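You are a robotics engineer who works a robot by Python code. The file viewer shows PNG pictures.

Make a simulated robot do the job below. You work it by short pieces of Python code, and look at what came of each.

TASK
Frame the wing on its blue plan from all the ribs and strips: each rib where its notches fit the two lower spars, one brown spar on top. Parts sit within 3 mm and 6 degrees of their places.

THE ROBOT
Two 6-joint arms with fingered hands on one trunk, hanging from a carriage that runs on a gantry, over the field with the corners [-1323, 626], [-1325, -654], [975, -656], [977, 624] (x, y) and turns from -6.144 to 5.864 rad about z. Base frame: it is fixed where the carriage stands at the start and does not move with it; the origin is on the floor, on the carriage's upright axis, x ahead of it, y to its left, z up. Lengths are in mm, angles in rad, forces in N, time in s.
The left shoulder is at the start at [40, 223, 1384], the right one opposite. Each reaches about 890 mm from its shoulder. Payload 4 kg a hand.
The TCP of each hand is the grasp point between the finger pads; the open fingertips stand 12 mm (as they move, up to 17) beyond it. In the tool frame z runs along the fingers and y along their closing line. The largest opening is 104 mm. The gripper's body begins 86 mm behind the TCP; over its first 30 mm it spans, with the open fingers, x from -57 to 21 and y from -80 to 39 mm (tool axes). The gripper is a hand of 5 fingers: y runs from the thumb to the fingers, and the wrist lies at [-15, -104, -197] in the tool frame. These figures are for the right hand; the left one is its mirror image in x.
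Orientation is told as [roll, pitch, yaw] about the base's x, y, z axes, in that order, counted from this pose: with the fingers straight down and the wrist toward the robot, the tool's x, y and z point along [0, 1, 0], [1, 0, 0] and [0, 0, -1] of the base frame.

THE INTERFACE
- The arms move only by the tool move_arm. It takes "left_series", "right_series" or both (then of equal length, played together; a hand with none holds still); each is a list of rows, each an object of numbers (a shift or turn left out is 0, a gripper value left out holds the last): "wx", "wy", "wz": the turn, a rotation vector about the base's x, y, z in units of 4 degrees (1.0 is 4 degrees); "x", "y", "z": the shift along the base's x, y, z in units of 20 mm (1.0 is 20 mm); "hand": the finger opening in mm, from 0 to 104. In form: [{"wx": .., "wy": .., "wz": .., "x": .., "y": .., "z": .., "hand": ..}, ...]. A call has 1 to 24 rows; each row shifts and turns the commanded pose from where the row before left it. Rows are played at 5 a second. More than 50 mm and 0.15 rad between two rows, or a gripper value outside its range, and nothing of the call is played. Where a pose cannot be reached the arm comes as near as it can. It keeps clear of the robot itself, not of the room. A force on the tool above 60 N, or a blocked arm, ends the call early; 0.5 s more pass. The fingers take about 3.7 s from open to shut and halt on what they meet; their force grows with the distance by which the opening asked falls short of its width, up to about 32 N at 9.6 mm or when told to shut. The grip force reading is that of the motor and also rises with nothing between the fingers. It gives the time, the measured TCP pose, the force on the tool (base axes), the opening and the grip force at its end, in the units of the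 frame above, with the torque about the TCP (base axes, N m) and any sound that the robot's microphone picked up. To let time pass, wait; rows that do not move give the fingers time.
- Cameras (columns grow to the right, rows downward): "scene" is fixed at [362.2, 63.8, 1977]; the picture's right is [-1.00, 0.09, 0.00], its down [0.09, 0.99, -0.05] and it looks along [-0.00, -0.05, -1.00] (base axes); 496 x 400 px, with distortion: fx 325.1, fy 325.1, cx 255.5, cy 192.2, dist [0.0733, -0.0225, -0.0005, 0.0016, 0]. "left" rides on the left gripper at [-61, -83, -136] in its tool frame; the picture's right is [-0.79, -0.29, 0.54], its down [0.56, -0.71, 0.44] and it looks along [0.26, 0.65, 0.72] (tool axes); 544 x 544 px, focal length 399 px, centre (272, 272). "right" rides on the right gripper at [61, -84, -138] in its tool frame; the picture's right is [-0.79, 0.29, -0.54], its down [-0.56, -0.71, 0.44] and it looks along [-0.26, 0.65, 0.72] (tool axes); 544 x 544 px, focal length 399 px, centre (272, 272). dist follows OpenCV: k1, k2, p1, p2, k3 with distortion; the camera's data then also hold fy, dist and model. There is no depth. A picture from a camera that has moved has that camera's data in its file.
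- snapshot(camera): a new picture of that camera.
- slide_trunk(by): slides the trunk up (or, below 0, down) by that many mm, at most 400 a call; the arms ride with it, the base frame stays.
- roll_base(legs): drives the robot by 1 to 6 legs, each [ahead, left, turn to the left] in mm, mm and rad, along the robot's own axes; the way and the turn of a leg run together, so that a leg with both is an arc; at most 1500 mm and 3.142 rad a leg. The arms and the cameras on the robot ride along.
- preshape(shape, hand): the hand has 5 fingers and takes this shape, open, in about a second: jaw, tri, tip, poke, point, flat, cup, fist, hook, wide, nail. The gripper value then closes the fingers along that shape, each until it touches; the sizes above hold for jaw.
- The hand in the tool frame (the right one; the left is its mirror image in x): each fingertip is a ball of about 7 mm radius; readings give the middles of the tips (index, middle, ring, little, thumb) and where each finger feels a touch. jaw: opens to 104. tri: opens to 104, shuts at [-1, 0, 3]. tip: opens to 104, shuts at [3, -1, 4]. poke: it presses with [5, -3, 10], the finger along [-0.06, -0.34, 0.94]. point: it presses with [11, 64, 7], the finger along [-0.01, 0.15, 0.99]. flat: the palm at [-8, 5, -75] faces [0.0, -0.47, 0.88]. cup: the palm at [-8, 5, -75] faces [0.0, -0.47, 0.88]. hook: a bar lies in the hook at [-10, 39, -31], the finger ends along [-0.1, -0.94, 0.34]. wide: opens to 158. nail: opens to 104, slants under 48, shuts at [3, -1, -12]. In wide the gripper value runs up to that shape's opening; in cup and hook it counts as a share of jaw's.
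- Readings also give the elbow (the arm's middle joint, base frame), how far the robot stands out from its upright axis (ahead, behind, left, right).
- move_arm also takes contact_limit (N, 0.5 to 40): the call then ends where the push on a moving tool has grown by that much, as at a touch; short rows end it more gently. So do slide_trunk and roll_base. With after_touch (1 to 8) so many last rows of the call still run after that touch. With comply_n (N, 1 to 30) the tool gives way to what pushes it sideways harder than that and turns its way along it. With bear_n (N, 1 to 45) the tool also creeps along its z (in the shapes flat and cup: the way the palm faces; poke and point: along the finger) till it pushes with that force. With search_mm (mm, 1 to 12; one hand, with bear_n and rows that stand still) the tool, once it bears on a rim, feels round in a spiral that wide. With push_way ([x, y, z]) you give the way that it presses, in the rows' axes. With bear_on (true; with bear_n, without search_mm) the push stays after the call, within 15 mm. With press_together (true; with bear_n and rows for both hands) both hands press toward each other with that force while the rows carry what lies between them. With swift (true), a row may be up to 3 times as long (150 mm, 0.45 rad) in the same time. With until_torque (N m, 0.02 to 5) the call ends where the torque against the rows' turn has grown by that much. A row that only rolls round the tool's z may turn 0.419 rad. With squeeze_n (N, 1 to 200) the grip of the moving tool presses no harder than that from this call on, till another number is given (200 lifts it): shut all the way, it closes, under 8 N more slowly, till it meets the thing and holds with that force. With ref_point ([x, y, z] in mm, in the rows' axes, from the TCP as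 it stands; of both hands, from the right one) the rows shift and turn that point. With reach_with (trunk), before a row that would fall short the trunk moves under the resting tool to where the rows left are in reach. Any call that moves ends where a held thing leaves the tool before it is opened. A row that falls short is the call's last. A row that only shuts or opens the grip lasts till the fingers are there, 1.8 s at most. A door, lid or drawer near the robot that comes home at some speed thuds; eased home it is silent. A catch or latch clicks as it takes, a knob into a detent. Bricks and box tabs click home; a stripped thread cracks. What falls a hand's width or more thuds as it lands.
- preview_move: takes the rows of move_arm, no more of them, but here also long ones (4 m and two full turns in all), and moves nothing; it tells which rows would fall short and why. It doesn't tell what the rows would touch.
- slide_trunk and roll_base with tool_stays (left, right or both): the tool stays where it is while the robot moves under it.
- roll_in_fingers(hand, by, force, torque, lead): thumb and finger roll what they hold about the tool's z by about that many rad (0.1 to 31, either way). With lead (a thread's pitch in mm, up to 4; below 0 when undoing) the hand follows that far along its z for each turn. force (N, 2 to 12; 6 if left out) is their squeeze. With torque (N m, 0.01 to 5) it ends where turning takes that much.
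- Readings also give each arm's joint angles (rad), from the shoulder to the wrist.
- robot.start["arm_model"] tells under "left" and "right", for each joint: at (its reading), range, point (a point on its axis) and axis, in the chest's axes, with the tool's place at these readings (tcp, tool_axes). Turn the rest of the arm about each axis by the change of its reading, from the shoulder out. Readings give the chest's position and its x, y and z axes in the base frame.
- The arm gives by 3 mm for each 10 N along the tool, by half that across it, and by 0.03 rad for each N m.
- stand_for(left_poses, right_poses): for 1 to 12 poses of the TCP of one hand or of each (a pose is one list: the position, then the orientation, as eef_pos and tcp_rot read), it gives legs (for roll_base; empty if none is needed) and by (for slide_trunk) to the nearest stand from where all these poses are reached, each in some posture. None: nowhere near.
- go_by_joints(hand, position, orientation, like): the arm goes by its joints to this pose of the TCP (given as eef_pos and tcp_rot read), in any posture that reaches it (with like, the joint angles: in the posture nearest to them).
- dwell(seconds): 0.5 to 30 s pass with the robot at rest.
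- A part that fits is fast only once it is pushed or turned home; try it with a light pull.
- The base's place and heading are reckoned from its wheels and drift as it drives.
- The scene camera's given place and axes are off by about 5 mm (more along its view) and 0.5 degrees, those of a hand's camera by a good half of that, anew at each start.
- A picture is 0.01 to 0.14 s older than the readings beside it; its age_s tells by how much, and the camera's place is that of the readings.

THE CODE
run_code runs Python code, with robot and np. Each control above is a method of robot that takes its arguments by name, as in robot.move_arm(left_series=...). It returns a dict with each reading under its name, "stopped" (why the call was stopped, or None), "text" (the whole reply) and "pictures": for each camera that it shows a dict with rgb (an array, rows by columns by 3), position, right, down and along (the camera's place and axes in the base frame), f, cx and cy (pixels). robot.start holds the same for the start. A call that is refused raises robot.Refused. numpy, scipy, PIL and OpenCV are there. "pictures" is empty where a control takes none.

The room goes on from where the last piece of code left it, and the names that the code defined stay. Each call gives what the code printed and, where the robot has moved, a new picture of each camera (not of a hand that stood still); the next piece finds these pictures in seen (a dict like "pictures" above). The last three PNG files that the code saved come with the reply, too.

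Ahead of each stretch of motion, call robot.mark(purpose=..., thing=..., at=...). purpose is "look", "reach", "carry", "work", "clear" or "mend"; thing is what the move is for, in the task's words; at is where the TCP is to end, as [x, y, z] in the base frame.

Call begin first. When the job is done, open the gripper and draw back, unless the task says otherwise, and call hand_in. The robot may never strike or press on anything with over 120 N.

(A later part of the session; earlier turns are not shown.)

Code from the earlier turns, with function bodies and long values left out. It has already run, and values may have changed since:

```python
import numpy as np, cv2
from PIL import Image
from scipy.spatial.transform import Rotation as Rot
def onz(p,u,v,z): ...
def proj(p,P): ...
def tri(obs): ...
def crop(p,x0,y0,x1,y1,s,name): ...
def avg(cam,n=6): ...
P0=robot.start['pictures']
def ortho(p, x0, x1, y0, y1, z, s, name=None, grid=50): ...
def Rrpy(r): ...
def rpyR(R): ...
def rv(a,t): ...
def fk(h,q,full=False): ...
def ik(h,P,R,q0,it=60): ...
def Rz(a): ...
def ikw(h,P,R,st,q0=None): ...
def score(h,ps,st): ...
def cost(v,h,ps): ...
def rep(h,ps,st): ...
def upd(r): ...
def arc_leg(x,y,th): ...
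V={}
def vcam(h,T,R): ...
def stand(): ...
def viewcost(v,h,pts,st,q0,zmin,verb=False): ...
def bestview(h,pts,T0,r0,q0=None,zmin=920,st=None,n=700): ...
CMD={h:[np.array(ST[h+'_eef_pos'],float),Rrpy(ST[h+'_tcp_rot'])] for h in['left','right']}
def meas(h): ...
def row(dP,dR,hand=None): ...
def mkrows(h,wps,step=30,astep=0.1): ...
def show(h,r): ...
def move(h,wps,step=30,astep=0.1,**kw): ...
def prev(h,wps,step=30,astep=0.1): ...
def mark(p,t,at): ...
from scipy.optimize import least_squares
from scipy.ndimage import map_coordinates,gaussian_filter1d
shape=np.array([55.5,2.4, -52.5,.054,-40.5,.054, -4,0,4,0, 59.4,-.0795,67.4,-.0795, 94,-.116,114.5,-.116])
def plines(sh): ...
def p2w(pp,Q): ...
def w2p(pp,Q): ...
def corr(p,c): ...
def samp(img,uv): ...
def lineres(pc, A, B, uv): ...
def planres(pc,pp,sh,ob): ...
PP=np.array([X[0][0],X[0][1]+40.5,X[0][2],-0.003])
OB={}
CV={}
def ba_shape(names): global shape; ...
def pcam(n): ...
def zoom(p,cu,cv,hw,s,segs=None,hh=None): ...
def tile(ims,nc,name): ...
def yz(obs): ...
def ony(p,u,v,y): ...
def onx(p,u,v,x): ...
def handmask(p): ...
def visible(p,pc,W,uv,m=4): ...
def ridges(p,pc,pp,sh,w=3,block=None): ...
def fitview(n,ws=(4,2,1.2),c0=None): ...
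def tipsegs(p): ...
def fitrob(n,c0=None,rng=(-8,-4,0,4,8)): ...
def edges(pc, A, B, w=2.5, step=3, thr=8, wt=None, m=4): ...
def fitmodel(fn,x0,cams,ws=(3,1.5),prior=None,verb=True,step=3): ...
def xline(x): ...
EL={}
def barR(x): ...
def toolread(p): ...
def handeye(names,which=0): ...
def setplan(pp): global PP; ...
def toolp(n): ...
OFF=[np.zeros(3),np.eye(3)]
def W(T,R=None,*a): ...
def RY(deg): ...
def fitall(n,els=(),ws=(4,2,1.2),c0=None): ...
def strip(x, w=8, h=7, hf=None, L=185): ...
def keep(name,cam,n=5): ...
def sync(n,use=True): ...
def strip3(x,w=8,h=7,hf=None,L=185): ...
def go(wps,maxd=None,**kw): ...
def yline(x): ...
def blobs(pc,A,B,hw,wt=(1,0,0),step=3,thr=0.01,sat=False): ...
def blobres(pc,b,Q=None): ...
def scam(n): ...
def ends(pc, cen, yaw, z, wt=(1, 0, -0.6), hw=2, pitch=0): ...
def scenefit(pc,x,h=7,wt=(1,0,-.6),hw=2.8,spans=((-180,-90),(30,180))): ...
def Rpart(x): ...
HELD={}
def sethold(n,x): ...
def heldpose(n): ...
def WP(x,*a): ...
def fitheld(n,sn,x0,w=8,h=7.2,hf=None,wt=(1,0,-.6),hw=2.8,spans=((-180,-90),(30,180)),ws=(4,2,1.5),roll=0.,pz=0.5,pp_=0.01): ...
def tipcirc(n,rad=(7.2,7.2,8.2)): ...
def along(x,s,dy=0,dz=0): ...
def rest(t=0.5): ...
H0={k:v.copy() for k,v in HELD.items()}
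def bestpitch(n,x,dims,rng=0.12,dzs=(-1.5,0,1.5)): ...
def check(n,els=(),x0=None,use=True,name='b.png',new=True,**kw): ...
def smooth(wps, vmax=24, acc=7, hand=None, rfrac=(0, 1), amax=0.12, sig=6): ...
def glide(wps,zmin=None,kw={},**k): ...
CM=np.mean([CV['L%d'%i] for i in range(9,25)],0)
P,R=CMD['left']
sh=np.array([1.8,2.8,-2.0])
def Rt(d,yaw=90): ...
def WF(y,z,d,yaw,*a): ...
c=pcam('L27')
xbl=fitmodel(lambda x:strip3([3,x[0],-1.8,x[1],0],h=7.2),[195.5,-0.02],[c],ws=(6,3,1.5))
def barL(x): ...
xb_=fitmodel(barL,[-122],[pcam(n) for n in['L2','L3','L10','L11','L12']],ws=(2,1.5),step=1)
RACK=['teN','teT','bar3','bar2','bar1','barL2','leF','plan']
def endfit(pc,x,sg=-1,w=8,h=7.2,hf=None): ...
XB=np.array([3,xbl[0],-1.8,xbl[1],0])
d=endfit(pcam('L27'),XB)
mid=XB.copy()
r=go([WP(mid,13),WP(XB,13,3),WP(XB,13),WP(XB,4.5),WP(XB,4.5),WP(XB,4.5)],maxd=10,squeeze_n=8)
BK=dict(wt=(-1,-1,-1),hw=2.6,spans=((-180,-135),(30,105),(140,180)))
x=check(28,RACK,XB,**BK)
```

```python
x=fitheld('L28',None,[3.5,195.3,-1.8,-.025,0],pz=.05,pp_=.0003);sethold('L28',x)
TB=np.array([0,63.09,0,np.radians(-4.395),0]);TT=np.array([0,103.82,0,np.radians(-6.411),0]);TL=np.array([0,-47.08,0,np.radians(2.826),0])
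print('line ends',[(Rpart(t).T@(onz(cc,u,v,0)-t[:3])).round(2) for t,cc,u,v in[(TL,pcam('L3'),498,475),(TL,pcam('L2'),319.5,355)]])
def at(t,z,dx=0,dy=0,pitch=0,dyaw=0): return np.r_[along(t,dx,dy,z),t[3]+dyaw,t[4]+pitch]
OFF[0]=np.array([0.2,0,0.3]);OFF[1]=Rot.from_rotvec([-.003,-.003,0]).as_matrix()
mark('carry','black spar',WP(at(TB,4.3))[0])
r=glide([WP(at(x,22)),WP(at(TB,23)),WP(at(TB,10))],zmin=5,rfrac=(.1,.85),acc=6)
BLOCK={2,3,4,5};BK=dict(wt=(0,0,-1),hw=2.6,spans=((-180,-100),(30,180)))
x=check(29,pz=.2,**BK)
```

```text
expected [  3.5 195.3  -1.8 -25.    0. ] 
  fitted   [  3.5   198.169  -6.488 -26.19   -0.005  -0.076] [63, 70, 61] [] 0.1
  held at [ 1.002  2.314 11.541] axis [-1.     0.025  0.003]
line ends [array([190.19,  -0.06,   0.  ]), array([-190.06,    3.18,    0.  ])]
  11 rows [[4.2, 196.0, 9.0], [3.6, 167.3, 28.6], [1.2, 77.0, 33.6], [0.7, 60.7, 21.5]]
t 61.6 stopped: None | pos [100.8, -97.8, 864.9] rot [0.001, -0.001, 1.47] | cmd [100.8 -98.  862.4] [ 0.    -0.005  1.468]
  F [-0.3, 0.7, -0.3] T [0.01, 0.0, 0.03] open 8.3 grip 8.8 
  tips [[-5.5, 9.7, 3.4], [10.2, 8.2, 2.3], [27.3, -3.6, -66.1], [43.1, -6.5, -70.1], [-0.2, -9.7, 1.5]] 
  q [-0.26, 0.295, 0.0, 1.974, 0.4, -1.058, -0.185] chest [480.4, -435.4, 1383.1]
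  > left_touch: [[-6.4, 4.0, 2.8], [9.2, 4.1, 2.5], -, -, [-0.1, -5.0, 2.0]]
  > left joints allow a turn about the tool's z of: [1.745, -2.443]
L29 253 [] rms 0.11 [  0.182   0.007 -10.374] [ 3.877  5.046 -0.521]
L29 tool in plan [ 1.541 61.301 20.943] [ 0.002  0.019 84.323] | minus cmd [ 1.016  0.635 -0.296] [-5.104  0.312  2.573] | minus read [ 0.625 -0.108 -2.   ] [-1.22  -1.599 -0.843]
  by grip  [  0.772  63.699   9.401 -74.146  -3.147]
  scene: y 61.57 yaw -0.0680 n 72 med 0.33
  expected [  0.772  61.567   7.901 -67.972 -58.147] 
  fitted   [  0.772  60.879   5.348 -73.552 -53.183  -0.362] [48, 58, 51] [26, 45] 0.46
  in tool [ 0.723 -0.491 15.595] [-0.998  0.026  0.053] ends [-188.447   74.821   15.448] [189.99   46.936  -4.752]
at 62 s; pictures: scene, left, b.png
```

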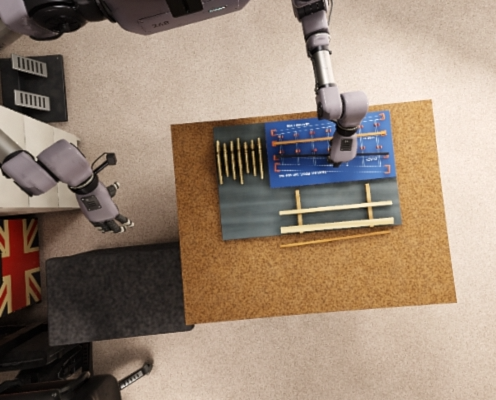

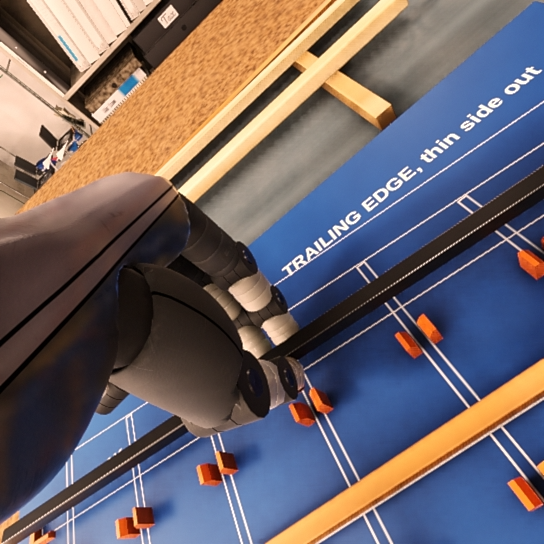

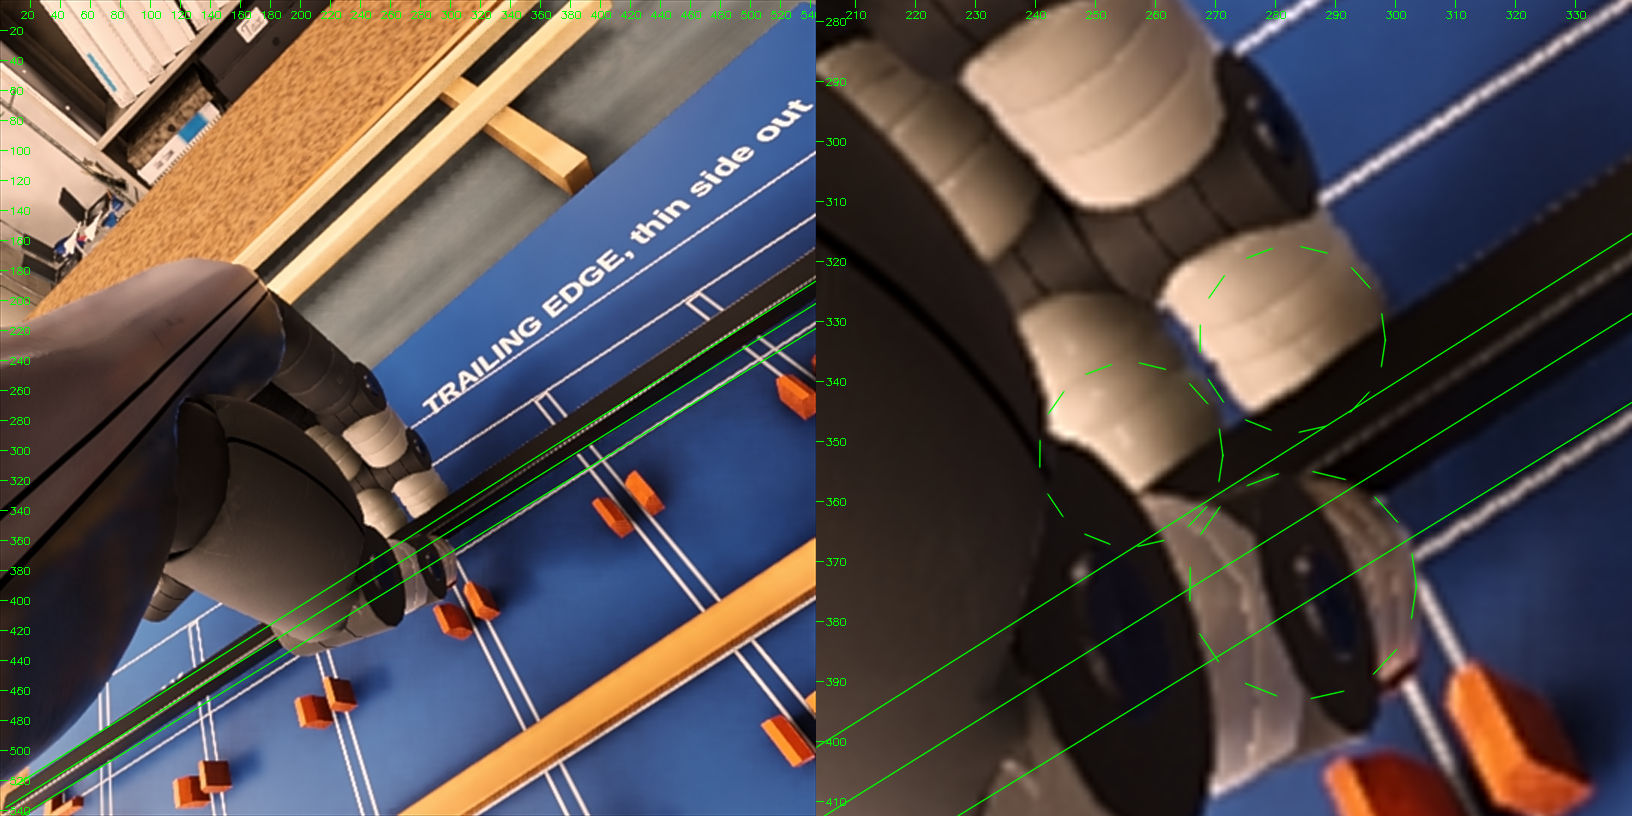

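```python
def rob(r,s=0.4): return np.sign(r)*s*np.sqrt(np.log1p((r/s)**2))
def fitheld(n,sn,x0,w=8,h=7.2,hf=None,wt=(1,0,-.6),hw=2.8,spans=((-180,-90),(30,180)),ws=(4,2,1.5),roll=0.,pz=0.5,pp_=0.01,sw=1.5):
    pc=pcam(n);x=np.r_[x0[1:5],roll,0];xp=x.copy();sc=scam(sn) if sn else None
    def SS(x): return strip3([x0[0],*x[:5]],w+x[5],h,hf)
    for wv in ws:
        obs=[edges(pc,*s,wv) for s in SS(x)]
        def axis(x,s): return np.array([x0[0],x[0],x[1]+(h+(hf or h))/2-.3])+np.outer(s,Rpart([0,0,0,x[2],x[3]])[:,0])
        bs=[]
        if sc:
            for a_,b_ in spans:
                b=blobs(sc,*axis(x,[a_,b_]),hw,wt);bs.append((b,(b[1]-axis(x,[0]))@Rpart([0,0,0,x[2],x[3]])[:,0]))
        def f(x):
            S=SS(x)
            return np.concatenate([rob(lineres(pc,*S[i],o)) for i,o in enumerate(obs) if len(o)]+[rob(blobres(sc,b,axis(x,s))*sw) for b,s in bs if len(s)]+[(x-xp)/[3,pz,.05,pp_,.2,.5]])
        r=least_squares(f,x,x_scale=[1,1,.005,.005,.05,.5]);x=r.x
    print('  fitted  ',np.r_[x0[0],x]*[1,1,1,1e3,1e3,1,1],[len(o) for o in obs],[len(s) for b,s in bs],np.median(np.abs(r.fun)).round(2))
    return np.r_[x0[0],x[:5]]
def check(n,els=(),x0=None,use=True,name='b.png',new=True,dzs=(0,),**kw):
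    if new: keep('L%d'%n,'left');fitall('L%d'%n,els);sync('L%d'%n,use);keep('S%d'%n,'scene',8)
    x=heldpose('L%d'%n) if x0 is None else np.array(x0,float);print('  by grip ',np.array(x[:5])*[1,1,1,1e3,1e3])
    sk={k:kw[k] for k in('wt','hw','spans') if k in kw};dims=(kw.get('w',8),kw.get('h',7.2),kw.get('hf'));y0=x[1]
    x=scenefit(scam('S%d'%n),x[:5],h=(dims[1]+(dims[2] or dims[1]))/2,**sk)
    if x0 is None:x[1]=y0
    x=bestpitch('L%d'%n,x,dims,dzs=dzs);x=fitheld('L%d'%n,'S%d'%n,x,**{'pz':.2,**kw})
    tile([zoom(pcam('L%d'%n),272,272,272,1.25,strip3(x,*dims,L=190)),zoom(pcam('L%d'%n),272,345,68,5,tipcirc('L%d'%n)+strip3(x,*dims,L=60))],2,name)
    T,R=toolp('L%d'%n);print('  in tool',R.T@(x[:3]-T),R.T@Rpart(x)[:,0])
    if TG is not None:print('  ends off target',Rpart(TG).T@(along(x,-190)-along(TG,-190)),Rpart(TG).T@(along(x,190)-along(TG,190)))
    return x
x=fitheld('L28',None,[3.5,195.3,-1.8,-.025,0],pz=.05,pp_=.0003);sethold('L28',x)
TG=TB;x=check(29,new=False,**BK)
try:print('root end',endfit(pcam('L29'),x))
except Exception as e:print(e)
```

```text
fitted   [  3.5   194.842  -1.801 -26.925  -0.007  -0.206  -0.54 ] [65, 70, 57] [] 0.15
  held at [ 0.818 -0.999  6.847] axis [-1.     0.024  0.003]
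  by grip  [  0.628  60.386  14.097 -74.881  -3.146]
  scene: y 61.58 yaw -0.0718 n 73 med 0.39
  fitted   [  0.628  60.884  14.    -70.627 -10.93   -0.066  -0.502] [70, 73, 54] [26, 47] 0.13
  in tool [ 0.867 -0.503  6.943] [-1.     0.028  0.011]
  ends off target [ 0.81  -3.306 16.077] [ 0.78  -0.996 11.924]
need at least one array to concatenate
at 62 s; pictures: b.png
```

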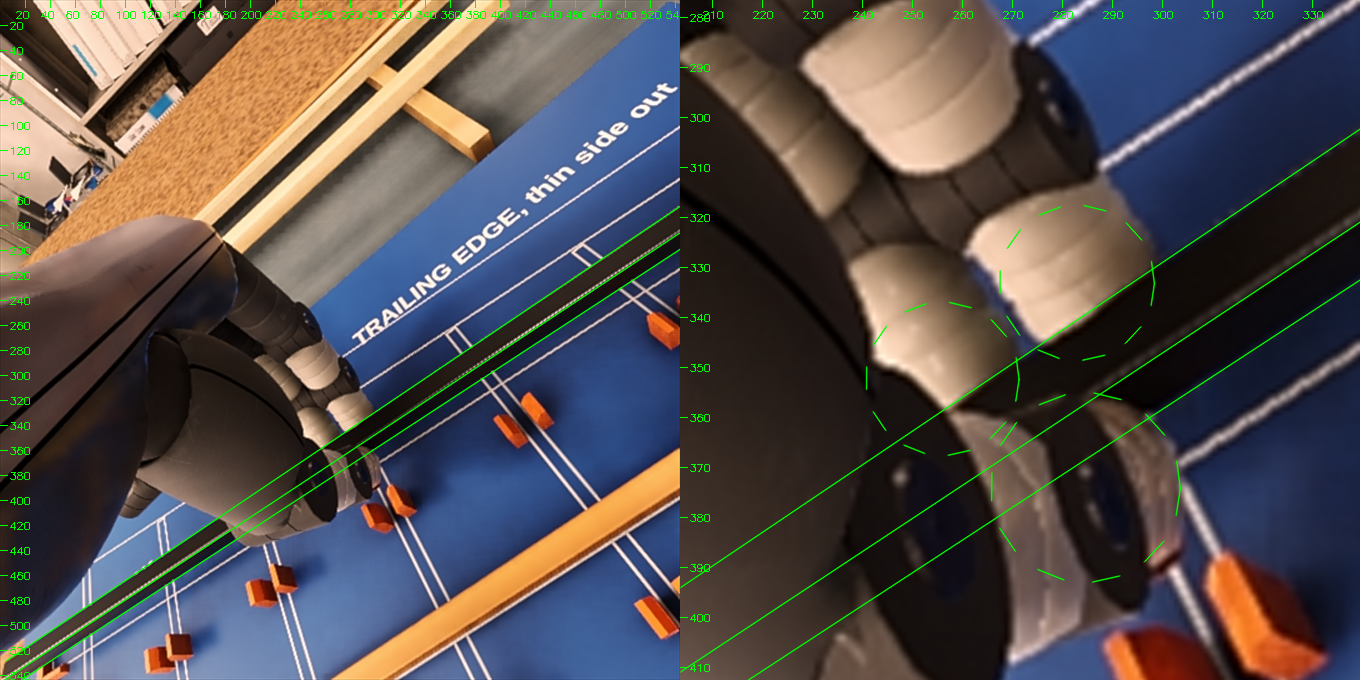

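```python
sethold('L29',x)
r=go([WP(at(TB,9.5,-.7,0.2,-.011),None,5),WP(at(TB,4.5,-.7,0.2,-.011),None,2.5)],maxd=11)
x=check(30,**BK)
```

```text
held at [ 0.867 -0.503  6.943] axis [-1.     0.028  0.011]
  to plan [-0.8 63.1 16.7] delta [-1.3  2.5 -4.5]
  to plan [-0.8 63.1 11.7] delta [ 0.  0. -5.]
t 62.7 stopped: None | pos [98.9, -94.8, 855.8] rot [-0.001, 0.0, 1.461] | cmd [ 99.5 -95.6 852.9] [ 0.    -0.005  1.462]
  F [-0.1, 0.9, -0.7] T [0.02, -0.01, 0.01] open 8.3 grip 8.3 
  tips [[-5.5, 9.7, 3.4], [10.2, 8.2, 2.3], [27.3, -3.6, -66.1], [43.1, -6.5, -70.1], [-0.2, -9.7, 1.5]] 
  q [-0.25, 0.293, 0.0, 1.939, 0.412, -1.04, -0.209] chest [480.3, -435.4, 1383.1]
  > left_touch: [[-6.1, 4.6, 2.6], [10.1, 4.5, 3.0], -, -, [1.1, -4.2, 1.3]]
  > left joints allow a turn about the tool's z of: [1.745, -2.618]
L30 243 [] rms 0.11 [  0.366  -0.963 -10.914] [4.208 2.185 2.217]
L30 tool in plan [-0.54  63.605 12.238] [ 0.01   0.119 83.844] | minus cmd [0.243 0.485 0.5  ] [-6.829  0.575  0.293] | minus read [ 0.747 -0.225 -1.275] [-0.712  1.288 -0.967]
  by grip  [ -1.458  63.184   5.297 -79.007 -11.12 ]
  scene: y 62.06 yaw -0.0892 n 62 med 0.39
  fitted   [ -1.458  63.031   5.359 -85.408  -1.513  -0.087  -0.514] [64, 67, 73] [26, 36] 0.22
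  in tool [ 0.85  -0.655  6.881] [-1.     0.022  0.001]
  ends off target [-1.442  1.482  5.646] [-1.457 -1.824  5.071]
at 63 s; pictures: scene, left, b.png
```

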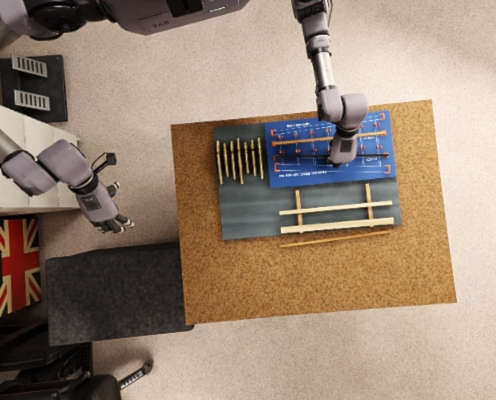

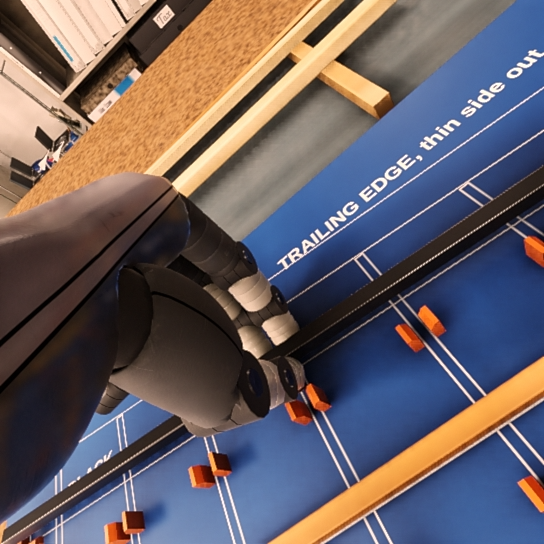

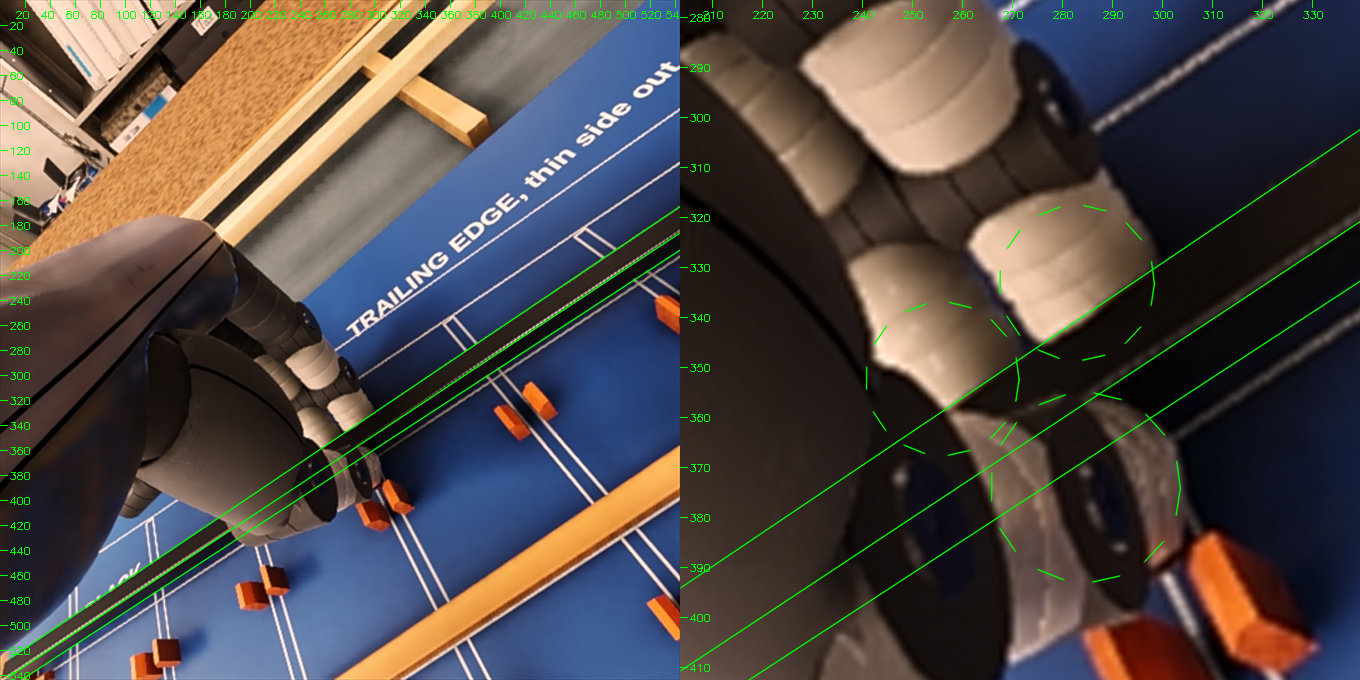

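```python
x[3]=-0.082;x[4]=-0.006;sethold('L30',x)
w=WP(at(TB,4.3,0.2,0.2,-.005,-0.001))
r=go([w],maxd=3)
keep('L31','left');fitall('L31');sync('L31');xh=heldpose('L31');e=Rpart(TB).T@(xh[:3]-TB[:3]);print(e,xh[3]-TB[3])
if abs(e[0])<0.6 and abs(e[1])<1 and abs(xh[3]-TB[3])<0.005:
    mark('clear','black spar',w[0])
    r=go([w+(15,),w+(15,),w+(15,)],maxd=1)
    x=check(32,x0=at(TB,0.3),pz=1,sw=0.3,**BK)
```

```text
held at [ 0.85  -0.655  6.881] axis [-1.     0.025  0.006]
  to plan [ 0.9 63.4 10.7] delta [ 1.7  0.2 -1.1]
t 63.2 stopped: None | pos [100.0, -95.7, 855.0] rot [0.0, -0.002, 1.469] | cmd [101.1 -95.3 851.8] [-0.001 -0.005  1.466]
  F [-0.4, -0.2, -0.4] T [0.02, 0.0, -0.01] open 7.6 grip 8.1 
  tips [[-5.5, 9.7, 3.4], [10.2, 8.2, 2.3], [27.3, -3.6, -66.1], [43.1, -6.5, -70.1], [-0.2, -9.7, 1.5]] 
  q [-0.251, 0.281, 0.0, 1.939, 0.398, -1.038, -0.204] chest [480.5, -435.4, 1383.1]
  > left_touch: [[-6.1, 4.0, 3.4], [10.3, 2.8, 3.5], -, -, [-0.7, -3.5, 2.4]]
  > left joints allow a turn about the tool's z of: [1.745, -2.618]
L31 234 [] rms 0.1 [ 0.669 -1.454 -9.687] [ 4.713  4.469 -0.004]
L31 tool in plan [ 1.787 63.596 11.139] [-0.047  0.116 84.32 ] | minus cmd [0.906 0.229 0.458] [-6.801  0.561  4.307] | minus read [ 1.722  0.683 -1.957] [-2.102 -1.189 -0.654]
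[ 0.883 -0.008  4.258] 0.003014295417926624
at 63 s; pictures: scene
```

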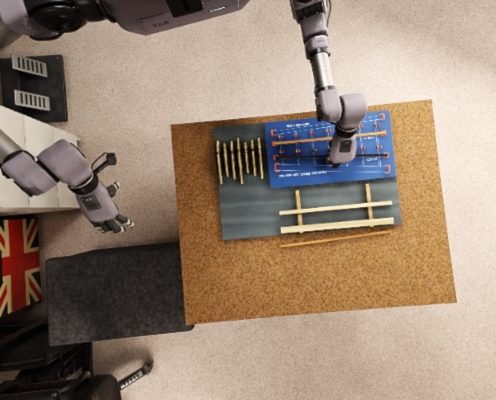

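```python
w=WP(at(TB,4.2,0.15,0.1,-.005,0))
mark('clear','black spar',w[0])
r=go([w,w+(15,),w+(15,),w+(15,)],maxd=1.5)
x=check(32,x0=at(TB,0.3),pz=1,sw=0.3,**BK)
xx=fitmodel(lambda x:strip3([0,x[0],0.1,x[1],0],7.6,7.1),[63,TB[3]],[pcam('L32')],ws=(4,2,1.5));print('if flat: dy',xx[0]-TB[1],'dyaw*190',(xx[1]-TB[3])*190)
```

```text
to plan [ 0.2 63.5 10.6] delta [-0.7  0.2 -0.1]
  to plan [ 0.2 63.5 10.6] delta [0. 0. 0.]
  to plan [ 0.2 63.5 10.6] delta [0. 0. 0.]
  to plan [ 0.2 63.5 10.6] delta [0. 0. 0.]
t 65.3 stopped: None | pos [99.5, -94.5, 855.4] rot [0.0, -0.002, 1.462] | cmd [100.4 -95.2 851.8] [-0.001 -0.005  1.463]
  F [0.7, 1.4, -0.8] T [-0.04, 0.0, 0.0] open 14.9 grip 0.1 
  tips [[-6.8, 12.3, 3.8], [9.5, 12.8, 3.9], [27.3, -3.6, -66.1], [43.1, -6.5, -70.1], [-0.2, -14.3, 2.2]] 
  q [-0.248, 0.286, 0.0, 1.936, 0.407, -1.04, -0.213] chest [480.4, -435.2, 1383.1]
  > left_mean force: [0.49, 1.6, 0.33]
  > left_touch: [-, -, -, -, [2.9, -21.1, 2.3]]
  > right_mean force: [0.09, 0.25, -0.29]
  > left joints allow a turn about the tool's z of: [1.745, -2.618]
L32 248 [] rms 0.11 [ 0.786 -0.975 -9.277] [ 3.436  4.331 -1.376]
L32 tool in plan [ 1.093 64.886 11.653] [ 0.004  0.026 83.932] | minus cmd [0.933 1.357 1.03 ] [-5.109  1.291  0.547] | minus read [ 1.426  0.595 -2.223] [-1.592 -0.994  0.324]
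  by grip  [  0.     63.09    0.3   -76.707   0.   ]
  scene: y 64.07 yaw -0.0740 n 76 med 0.38
  fitted   [  0.     63.426  -0.015 -77.241   2.379   0.029  -0.519] [69, 73, 73] [26, 50] 0.14
  in tool [ 0.932 -1.562 11.669] [-1.     0.029 -0.002]
  ends off target [-0.025  0.436 -0.467] [-0.026  0.233  0.437]
  fit [63.275 -0.076] n [70, 73, 73] med 0.23
if flat: dy 0.18466616063234653 dyaw*190 0.1768413026938119
at 65 s; pictures: scene, left, b.png
```

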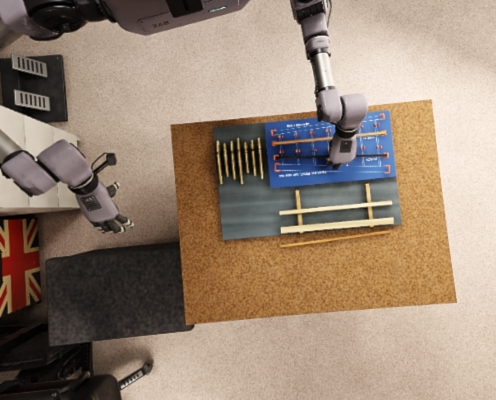

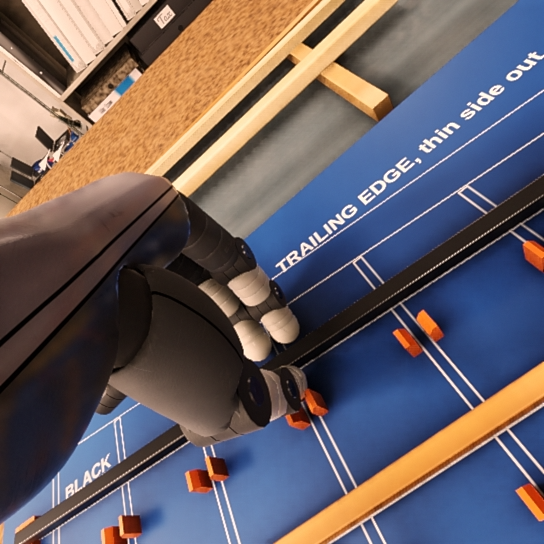

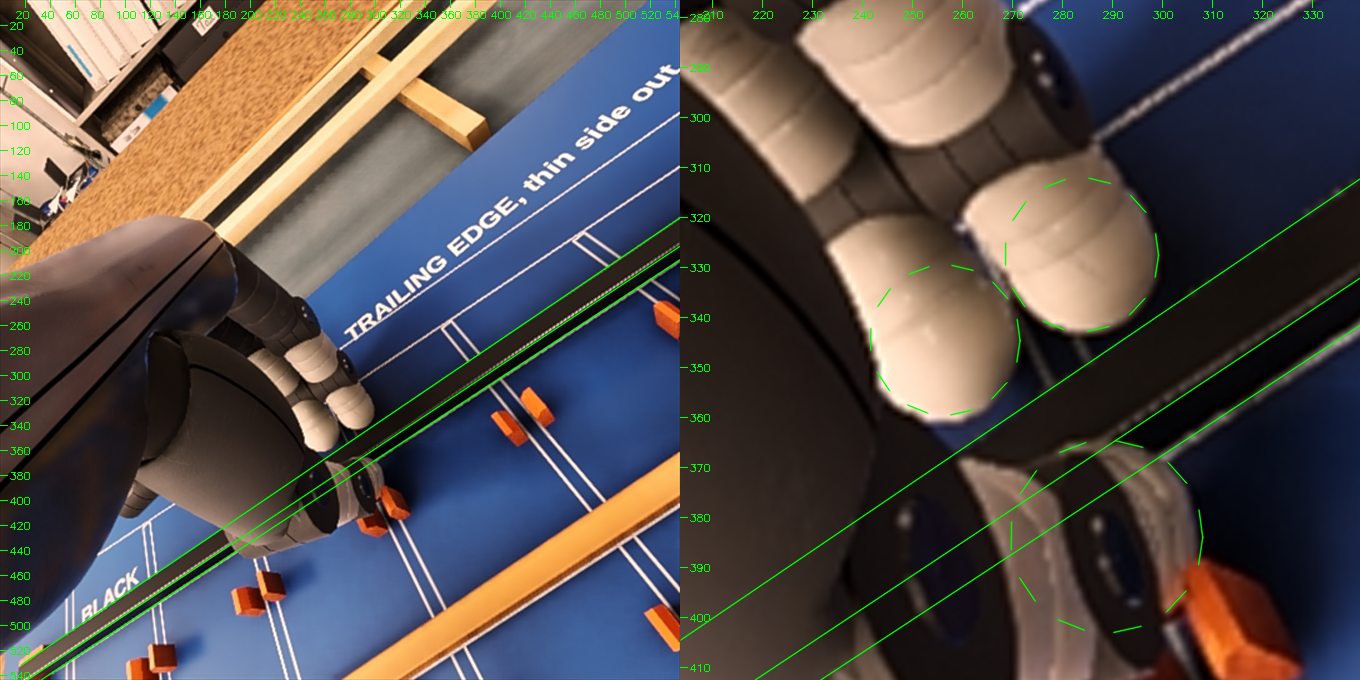

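```python
s=scam('S2');s['rgb']=np.mean([V[n]['rgb'] for n in['S1','S2','S20','S21','S29','S30']],0)
img=((s['rgb']/255.)**2.2)@np.array([1,0,-.3])
def prof(P):
    uv=proj(s,P);return map_coordinates(img,[uv[:,1],uv[:,0]],order=1)
RX=[]
for i,x0 in enumerate(np.arange(7)*24+241):
    xs=np.arange(-9,9.1,0.5)+x0;ys=np.arange(-50,150,0.5);X,Y=np.meshgrid(xs,ys)
    I=prof(np.c_[X.ravel(),Y.ravel(),np.full(X.size,0.)]).reshape(X.shape);I=I-(I[:,:2].mean(1)+I[:,-2:].mean(1))[:,None]/2
    y=I.sum(1);m=(ys>20)&(ys<85);xc=(I[m].clip(0)*xs).sum()/I[m].clip(0).sum();k=np.where(y>0.4*np.median(y[m]))[0];RX.append(xc)
    print(i,round(xc,1),ys[k[0]],ys[k[-1]],ys[k[-1]]-ys[k[0]])
print([round(134.9-0.1617*(k-3)*55,1) for k in range(7)])
tile([zoom(P0['right'],30,260,35,9),zoom(pcam('L21'),445,378,35,9),zoom(pcam('L4'),440,360,35,9),zoom(s,240,160,35,9)],2,'a.png')
stn=stand();rep('left',[(p2w(PP,[3,299,z]),Rt(d)) for z,d in[(6,0),(30,0),(6,-8)]]+[(p2w(PP,[0,-47,20]),Rt(0))],stn)
```

```text
0 239.8 -27.0 118.0 145.0
1 264.0 -21.5 105.5 127.0
2 288.2 -15.5 93.0 108.5
3 312.4 -31.5 129.0 160.5
4 336.5 -24.0 110.0 134.0
5 360.5 -16.5 97.5 114.0
6 385.5 -30.0 122.5 152.5
[161.6, 152.7, 143.8, 134.9, 126.0, 117.1, 108.2]
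left [ 480.4 -435.2] 100.11983685753042 1383.1
   [103.618 140.288 847.152] [ 0.481  0.035  0.     1.062  0.178 -0.912 -0.246] 0.0 0.44 0.36
   [103.618 140.288 871.152] [ 0.471  0.036  0.     1.154  0.169 -0.992 -0.229] 0.0 0.44 0.39
   [103.618 140.288 847.152] [ 0.586  0.023  0.     0.922  0.128 -1.012 -0.225] 0.0 0.42 0.29
   [ 100.092 -205.707  861.152] [-0.634  0.43   0.     2.151  0.299 -0.832  0.074] 0.0 0.36 0.33
at 65 s; pictures: a.png
```

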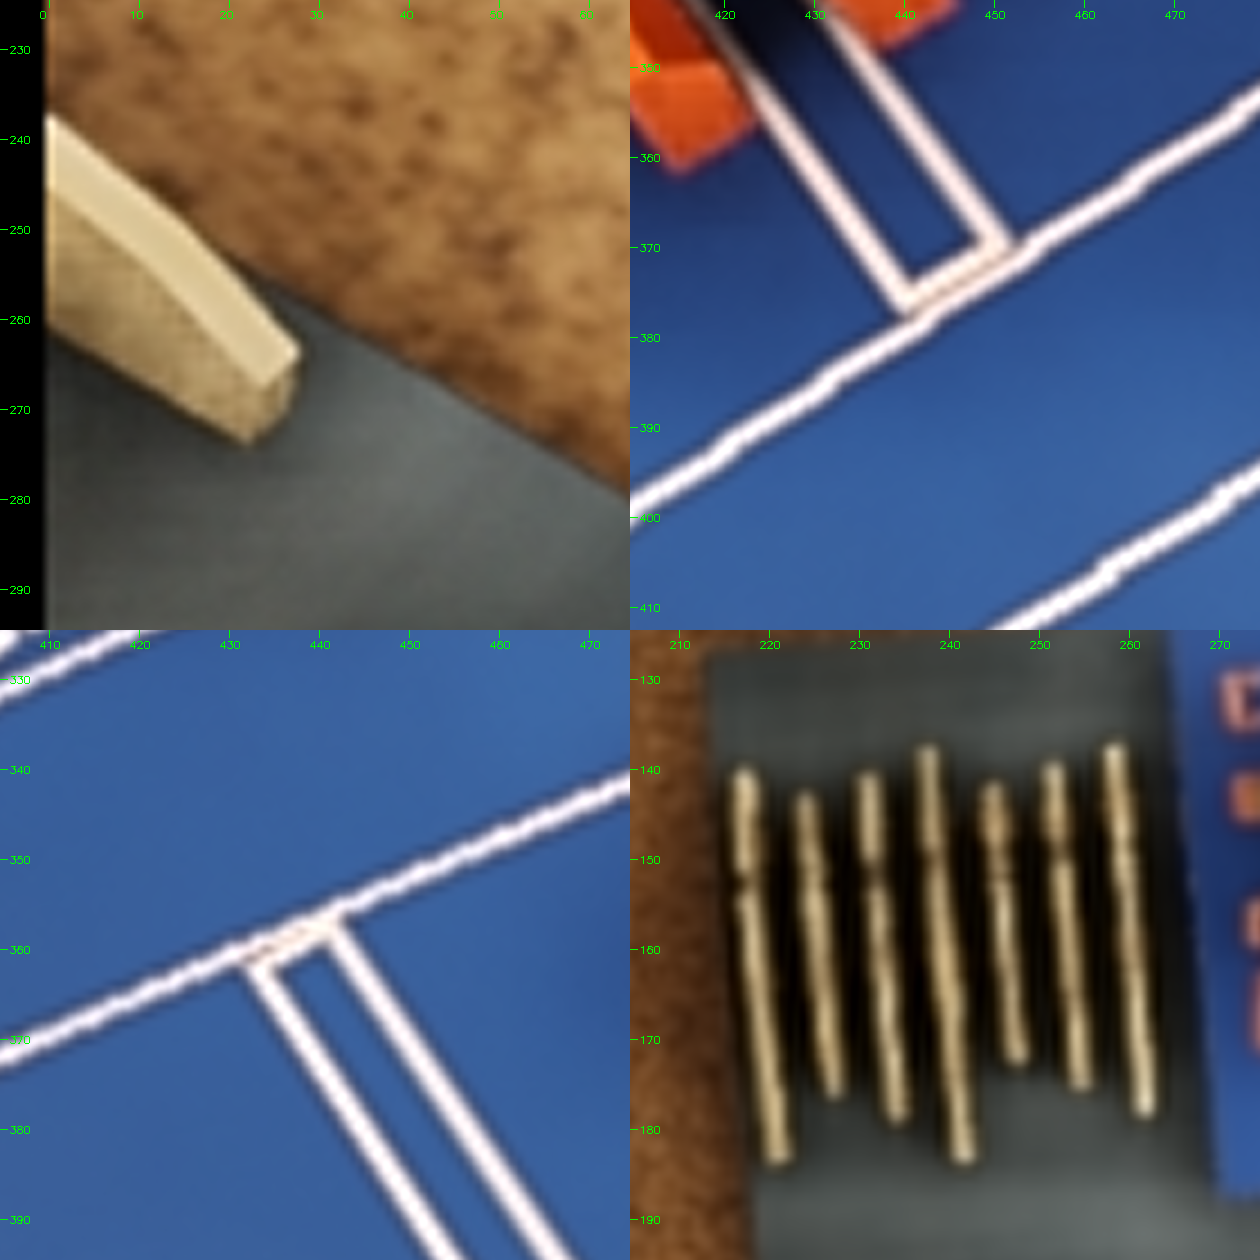

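```python
OFF[0]=np.array([0.4,0.0,0.4]);OFF[1]=Rot.from_rotvec([-.003,-.001,0.001]).as_matrix()
XT=np.array([3.0,299.0,-1.9,0.001,0])
def nominal(t,yaw=0.025,tilt=0):
    e=np.array([-1,yaw,0.]);e/=np.linalg.norm(e);HELD['R']=np.array([e,np.cross([0,0,-1.],e),[0,0,-1.]]).T@rv([1,0,0],-np.radians(tilt));HELD['t']=np.array(t,float)
nominal([0.8,-0.7,5.0],0.025,2)
mark('reach','trailing edge',WP(XT)[0])
P,R=CMD['left']
r=go([(P+[0,-.7,5],R)],maxd=6) if False else None
pts=smooth([(P+[0,-1,20],R),WP(at(XT,25)),WP(at(XT,4))],vmax=32,acc=7,rfrac=(.1,.85));pts=[(p[0],p[1],None if i<2 else 28,50) for i,p in enumerate(pts)]
r=move('left',pts,astep=0.149)
R2=['teN','teT','bar3','barL','leF']
keep('L33','left');fitall('L33',R2);sync('L33');print(heldpose('L33'))
```

```text
t 68.3 stopped: None | pos [104.4, 140.3, 850.0] rot [0.002, -0.032, 1.541] | cmd [104.  140.8 847.9] [ 0.002 -0.038  1.544]
  F [0.7, 0.4, 0.4] T [-0.04, 0.01, -0.01] open 28.5 grip 0.1 
  tips [[-7.4, 21.1, 3.9], [10.2, 20.9, 4.3], [26.4, -7.3, -55.1], [41.9, -9.0, -62.1], [0.3, -21.2, 3.0]] 
  q [0.461, 0.042, 0.0, 1.096, 0.215, -0.895, -0.29] chest [480.4, -435.4, 1383.1]
  > left joints allow a turn about the tool's z of: [0.873, -1.571]
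L33 0 [67, 67, 11, 41] rms 0.18 [-0.101  0.388 -8.855] [ 1.805  4.667 -0.319]
L33 tool in plan [  3.438 300.145   5.445] [ 0.134 -1.706 88.525] | minus cmd [ 0.021  0.639 -1.276] [-8.09   0.603 -0.684] | minus read [-0.555  0.579 -2.882] [-2.257 -0.487  0.88 ]
[  2.612 299.615   0.428  -0.001  -0.002]
at 68 s; pictures: scene, left
```

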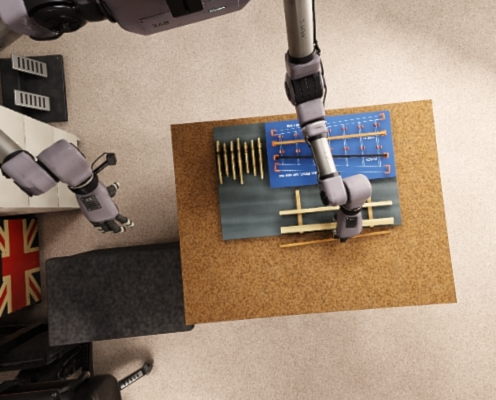

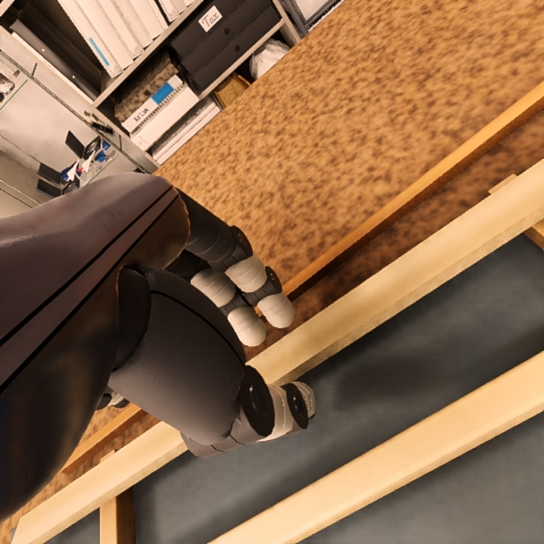

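```python
def rackmodel(x):
    zb=x[0];d={}
    for k,s in zip(['teF','teN','teT'],strip3([3,x[1],zb,x[2],0],x[11],x[3],x[4])):d[k]=s
    d['leF']=([-180,x[5]-x[6],x[7]],[180,x[5]+x[6],x[7]])
    for nm,xx in(('barA',x[8]),('barB',x[8]-x[10]),('barC',x[9]),('barD',x[9]+x[10])):
        d[nm+'1']=([xx,257,zb],[xx,286,zb]);d[nm+'2']=([xx,169,zb],[xx,188,zb])
    d['plan']=EL['plan'];return d
use={'L10':1,'L11':1,'L19':1,'L25':1,'L26':1,'L27':2,'L28':2,'L29':2,'L30':2,'L33':1}
xr=np.array([-1.9,299,0.001,8.1,3.3,245.4,1.2,9.5,129.3,-121.7,11.7,20]);xr0=xr.copy();ns=list(use)
for w in(2.5,1.5):
    M=rackmodel(xr);eo={n:[(k,edges(pcam(n),*s,w,1.5 if k[:3]=='bar' else 5)) for k,s in M.items() if not(k[-1]=='2' and use[n]==1) and not(k=='teN' and n in('L29','L30'))] for n in ns}
    def f(x):
        M=rackmodel(x[:12]);o=[(x[:12]-xr0)/[.3,3,.01,.5,.5,3,3,1,1,1,.5,.3]]
        for i,n in enumerate(ns):
            c=x[12+6*i:18+6*i];q=corr(V[n],c);o.append((c-CM)/[.7,.7,.7,.001,.001,.001]*.5)
            if len(OB[n]):o.append(rob(planres(q,PP,shape,OB[n][::2])))
            o+=[rob(lineres(q,p2w(PP,M[k][0]),p2w(PP,M[k][1]),uv)) for k,uv in eo[n] if len(uv)]
        return np.concatenate(o)
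    r_=least_squares(f,np.r_[xr,np.concatenate([CV[n] for n in ns])],x_scale='jac',max_nfev=12);xr=r_.x[:12]
    for i,n in enumerate(ns):CV[n]=r_.x[12+6*i:18+6*i]
    print(xr,np.sqrt(np.mean(r_.fun**2)))
EL.update(rackmodel(xr));print([(k,len(u)) for k,u in eo['L33']])
for n in['L27','L28','L33']:sync(n)
XT=np.array([3,xr[1],xr[0],xr[2],0]);print(heldpose('L33'),XT)
print('TE root end',endfit(pcam('L33'),XT,-1,20,xr[3],xr[4]),'tip end',[endfit(pcam(n),XT,1,20,xr[3],xr[4]) for n in('L10','L11')])
```

```text
[  -2.026  299.209    0.001    8.196    3.517  244.914    0.957    9.981  129.571 -121.255   11.9     20.058] 0.16250809430496002
[  -2.023  299.216    0.001    8.19     3.509  244.927    0.95     9.975  129.574 -121.25    11.899   20.063] 0.15342342999146755
[('teF', 42), ('teN', 41), ('teT', 39), ('leF', 25), ('barA1', 0), ('barB1', 0), ('barC1', 7), ('barD1', 10), ('plan', 0)]
L27 tool in plan [  3.543 192.524  11.265] [ 0.216  0.145 87.932] | minus cmd [0.196 0.416 0.398] [-3.863 -0.535 -0.897] | minus read [ 1.186  0.393 -2.533] [-1.573 -1.647 -0.687]
L28 tool in plan [  4.445 195.934   4.695] [-0.099 -0.3   87.109] | minus cmd [ 0.465 -0.11   0.049] [-1.617 -3.403 -0.617] | minus read [ 0.91   0.21  -1.739] [-2.032 -1.996 -1.461]
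L33 tool in plan [  5.712 299.436   7.136] [ 0.078 -1.833 88.433] | minus cmd [ 2.295 -0.07   0.416] [-5.898 -0.426 -2.317] | minus read [ 1.719 -0.13  -1.191] [-0.067 -1.522 -0.751]
[  4.891 298.919   2.118  -0.002  -0.001] [  3.    299.216  -2.023   0.001   0.   ]
  fit [0.409] n [13] med 0.07
  fit [-0.018] n [26] med 0.1
Traceback (most recent call last):
  File "code66", line 26, in <module>
    print('TE root end',endfit(pcam('L33'),XT,-1,20,xr[3],xr[4]),'tip end',[endfit(pcam(n),XT,1,20,xr[3],xr[4]) for n in('L10','L11')])
                                                                            ~~~~~~^^^^^^^^^^^^^^^^^^^^^^^^^^^^^
  File "code58", line 9, in endfit
    return fitmodel(fn,[0.],[pc],ws=(3,1.5),step=0.7)[0]
           ~~~~~~~~^^^^^^^^^^^^^^^^^^^^^^^^^^^^^^^^^^
  File "code22", line 23, in fitmodel
    r=least_squares(f,x,loss='cauchy',f_scale=0.4,x_scale='jac');x=r.x
  File "code22", line 22, in f
    return np.concatenate(o)
           ~~~~~~~~~~~~~~^^^
ValueError: need at least one array to concatenate
at 68 s; pictures: none, as the robot has not moved
```

```python
nominal([0.8,-0.7,5.2],0.025,2);OFF[0][0]=1.9
r=go([WP(XT,26,2),WP(XT,26),WP(XT,16.5),WP(XT,16.5),WP(XT,16.5)],maxd=6,squeeze_n=8)
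R2=['barA1','barB1','barC1','barD1','leF']
keep('L34','left');keep('S34','scene',8)
xn=fitmodel(lambda x:xline([x[0],x[1],-1.5]),[234,1],[pcam(n) for n in('L26','L27','L28')],ws=(2,1.5))
xt=fitmodel(lambda x:xline([x[0],x[1],9]),[234,1],[pcam('L33')],ws=(3,1.5));EL['leT']=xline([*xt,9])[0]
fitall('L34',R2+['leT'],c0=(CM+CV['L33'])/2);sync('L34')
TEK=dict(w=20,h=8.2,hf=3.5,wt=(1,0,0),hw=4.6);TG=None
x=check(34,x0=XT,new=False,**TEK);print(endfit(pcam('L34'),x,-1,20,8.2,3.5))
```

```text
to plan [  1.9 299.8   2.8] delta [-1.5  0.3 -3.9]
  to plan [  1.9 299.8   2.8] delta [0. 0. 0.]
  to plan [  1.9 299.8   2.8] delta [0. 0. 0.]
  to plan [  1.9 299.8   2.8] delta [0. 0. 0.]
  to plan [  1.9 299.8   2.8] delta [0. 0. 0.]
t 70.9 stopped: None | pos [103.1, 141.9, 846.3] rot [0.001, -0.043, 1.549] | cmd [102.5 141.1 843.9] [ 0.001 -0.041  1.548]
  F [0.2, 0.0, 0.1] T [-0.05, -0.01, -0.02] open 18.8 grip 7.8 
  tips [[-6.5, 15.8, 4.1], [10.1, 15.8, 3.4], [27.5, -5.4, -62.9], [43.0, -8.7, -69.1], [-0.8, -14.8, 2.0]] 
  q [0.459, 0.044, 0.0, 1.082, 0.218, -0.873, -0.286] chest [480.4, -435.4, 1383.1]
  > left_mean force: [-0.11, 0.0, -0.16]
  > left_touch: [[-7.1, 10.7, 4.3], [10.8, 10.1, 3.7], -, -, [0.1, -8.2, 2.9]]
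  > right_mean force: [-0.01, -0.01, 0.06]
  > left joints allow a turn about the tool's z of: [0.873, -1.571]
  fit [234.785   0.708] n [69, 46, 42] med 0.17
  fit [233.398  -1.535] n [16] med 0.43
L34 0 [13, 18, 39, 19] rms 0.56 [1.126 8.304 2.601] [  3.344 -17.694   5.984]
L34 tool in plan [ -8.242 303.311  -8.331] [ 1.154 -2.831 89.206] | minus cmd [-10.158   3.526 -11.113] [ 8.956 18.53   8.722] | minus read [-10.504   3.125 -12.844] [ 8.455 18.292  5.862]
Traceback (most recent call last):
  File "code67", line 8, in <module>
    fitall('L34',R2+['leT'],c0=(CM+CV['L33'])/2);sync('L34')
                                                 ~~~~^^^^^^^
  File "code29", line 12, in sync
    assert np.linalg.norm(o[0])<4.5 and Rot.from_matrix(o[1]).magnitude()<0.025,'offset too large'
           ^^^^^^^^^^^^^^^^^^^^^^^^^^^^^^^^^^^^^^^^^^^^^^^^^^^^^^^^^^^^^^^^^^^^
AssertionError: offset too large
at 71 s; pictures: scene, left
```

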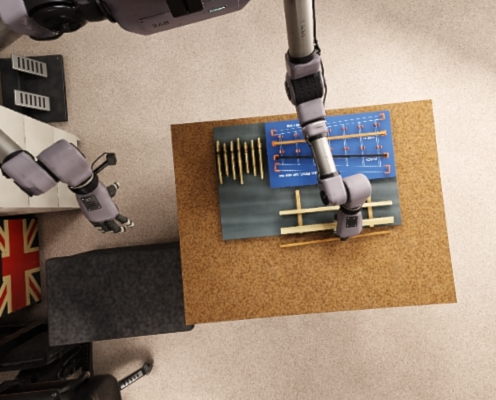

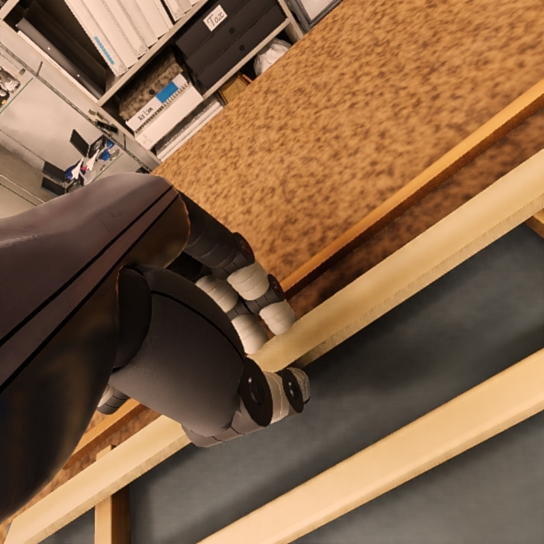

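```python
def track(n0,n,poly,z):
    # cork texture points of view n0 (on the plane z), found again in view n
    a_,b_=pcam(n0),pcam(n);g0=cv2.cvtColor(a_['rgb'].astype(np.uint8),cv2.COLOR_RGB2GRAY);g1=cv2.cvtColor(b_['rgb'].astype(np.uint8),cv2.COLOR_RGB2GRAY)
    def hp(g): g=g.astype(np.float32);m=cv2.GaussianBlur(g,(0,0),6);return np.clip(128+400*(g-m)/(m+5),0,255).astype(np.uint8)
    m=np.zeros_like(g0);cv2.fillPoly(m,[np.array(poly,np.int32)],255);p0=cv2.goodFeaturesToTrack(hp(g0),150,0.02,10,mask=m)
    Q=np.array([onz(a_,u,v,z) for u,v in p0[:,0]]);p1,st_,_=cv2.calcOpticalFlowPyrLK(hp(g0),hp(g1),p0,proj(b_,Q).astype(np.float32)[:,None].copy(),winSize=(17,17),maxLevel=1,flags=cv2.OPTFLOW_USE_INITIAL_FLOW)
    ok=st_[:,0]==1;return p2w(PP,Q[ok]),p1[ok,0]
def fitall(n,els=(),ws=(4,2,1.2),c0=None,pts=None,sp=0.7):
    c=CM.copy() if c0 is None else c0.copy();cp=c.copy();V[n].setdefault('block',set(BLOCK))
    for w in ws:
        CV[n]=c;ob=ridges(V[n],corr(V[n],c),PP,shape,w,V[n]['block']);pc=pcam(n)
        eo=[(p2w(PP,EL[e][0]),p2w(PP,EL[e][1]),edges(pc,EL[e][0],EL[e][1],w*1.3,1 if e.startswith('bar') else 3)) for e in els];eo=[e for e in eo if len(e[2])]
        def f(c):
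            q=corr(V[n],c);return np.concatenate([rob(planres(q,PP,shape,ob),w/3) if len(ob) else []]+[rob(lineres(q,*e),w/3) for e in eo]+[rob((proj(q,pts[0])-pts[1]).ravel(),w/3) if pts else []]+[(c-cp)/[sp,sp,sp,.001,.001,.001]*0.5])
        r=least_squares(f,c,x_scale=[1,1,1,.004,.004,.004]);c=r.x
    OB[n]=ob;CV[n]=c;print(n,len(ob),[len(e[2]) for e in eo],'rms',np.sqrt(np.mean(r.fun[:-6]**2)).round(2),c[:3],c[3:]*1000)
CV['L34']=CM.copy();pts=track('L33','L34',[[250,190],[470,10],[535,10],[535,60],[300,245]],-16)
fitall('L34',R2,pts=pts);sync('L34')
TEK=dict(w=20,h=8.2,hf=3.5,wt=(1,0,0),hw=4.6);TG=None
x=check(34,x0=XT,new=False,**TEK);print(endfit(pcam('L34'),x,-1,20,8.2,3.5),ends(scam('S34'),x,x[3],4,(1,0,0),6))
```

```text
L34 0 [13, 17, 43] rms 0.07 [  1.22   -0.927 -10.881] [ 4.924  3.476 -1.531]
L34 tool in plan [  3.725 299.439   3.062] [ 0.007 -2.331 88.939] | minus cmd [ 1.808 -0.346  0.28 ] [-0.121 -1.313  3.158] | minus read [ 1.462 -0.747 -1.451] [-0.594 -1.563  0.294]
  by grip  [  3.    299.216  -2.023   0.983   0.   ]
  scene: y 300.75 yaw 0.0185 n 80 med 0.25
  fitted   [  3.    299.7    -2.158  22.841  -9.242  -0.015   0.205] [64, 67, 63] [30, 50] 0.13
  in tool [0.729 0.035 5.226] [-0.999  0.041  0.011]
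  fit [1.903] n [7] med 0.11
1.9031874857198985 (array([-190.645,  190.691]), np.float64(0.023319600070252022))
at 71 s; pictures: b.png
```

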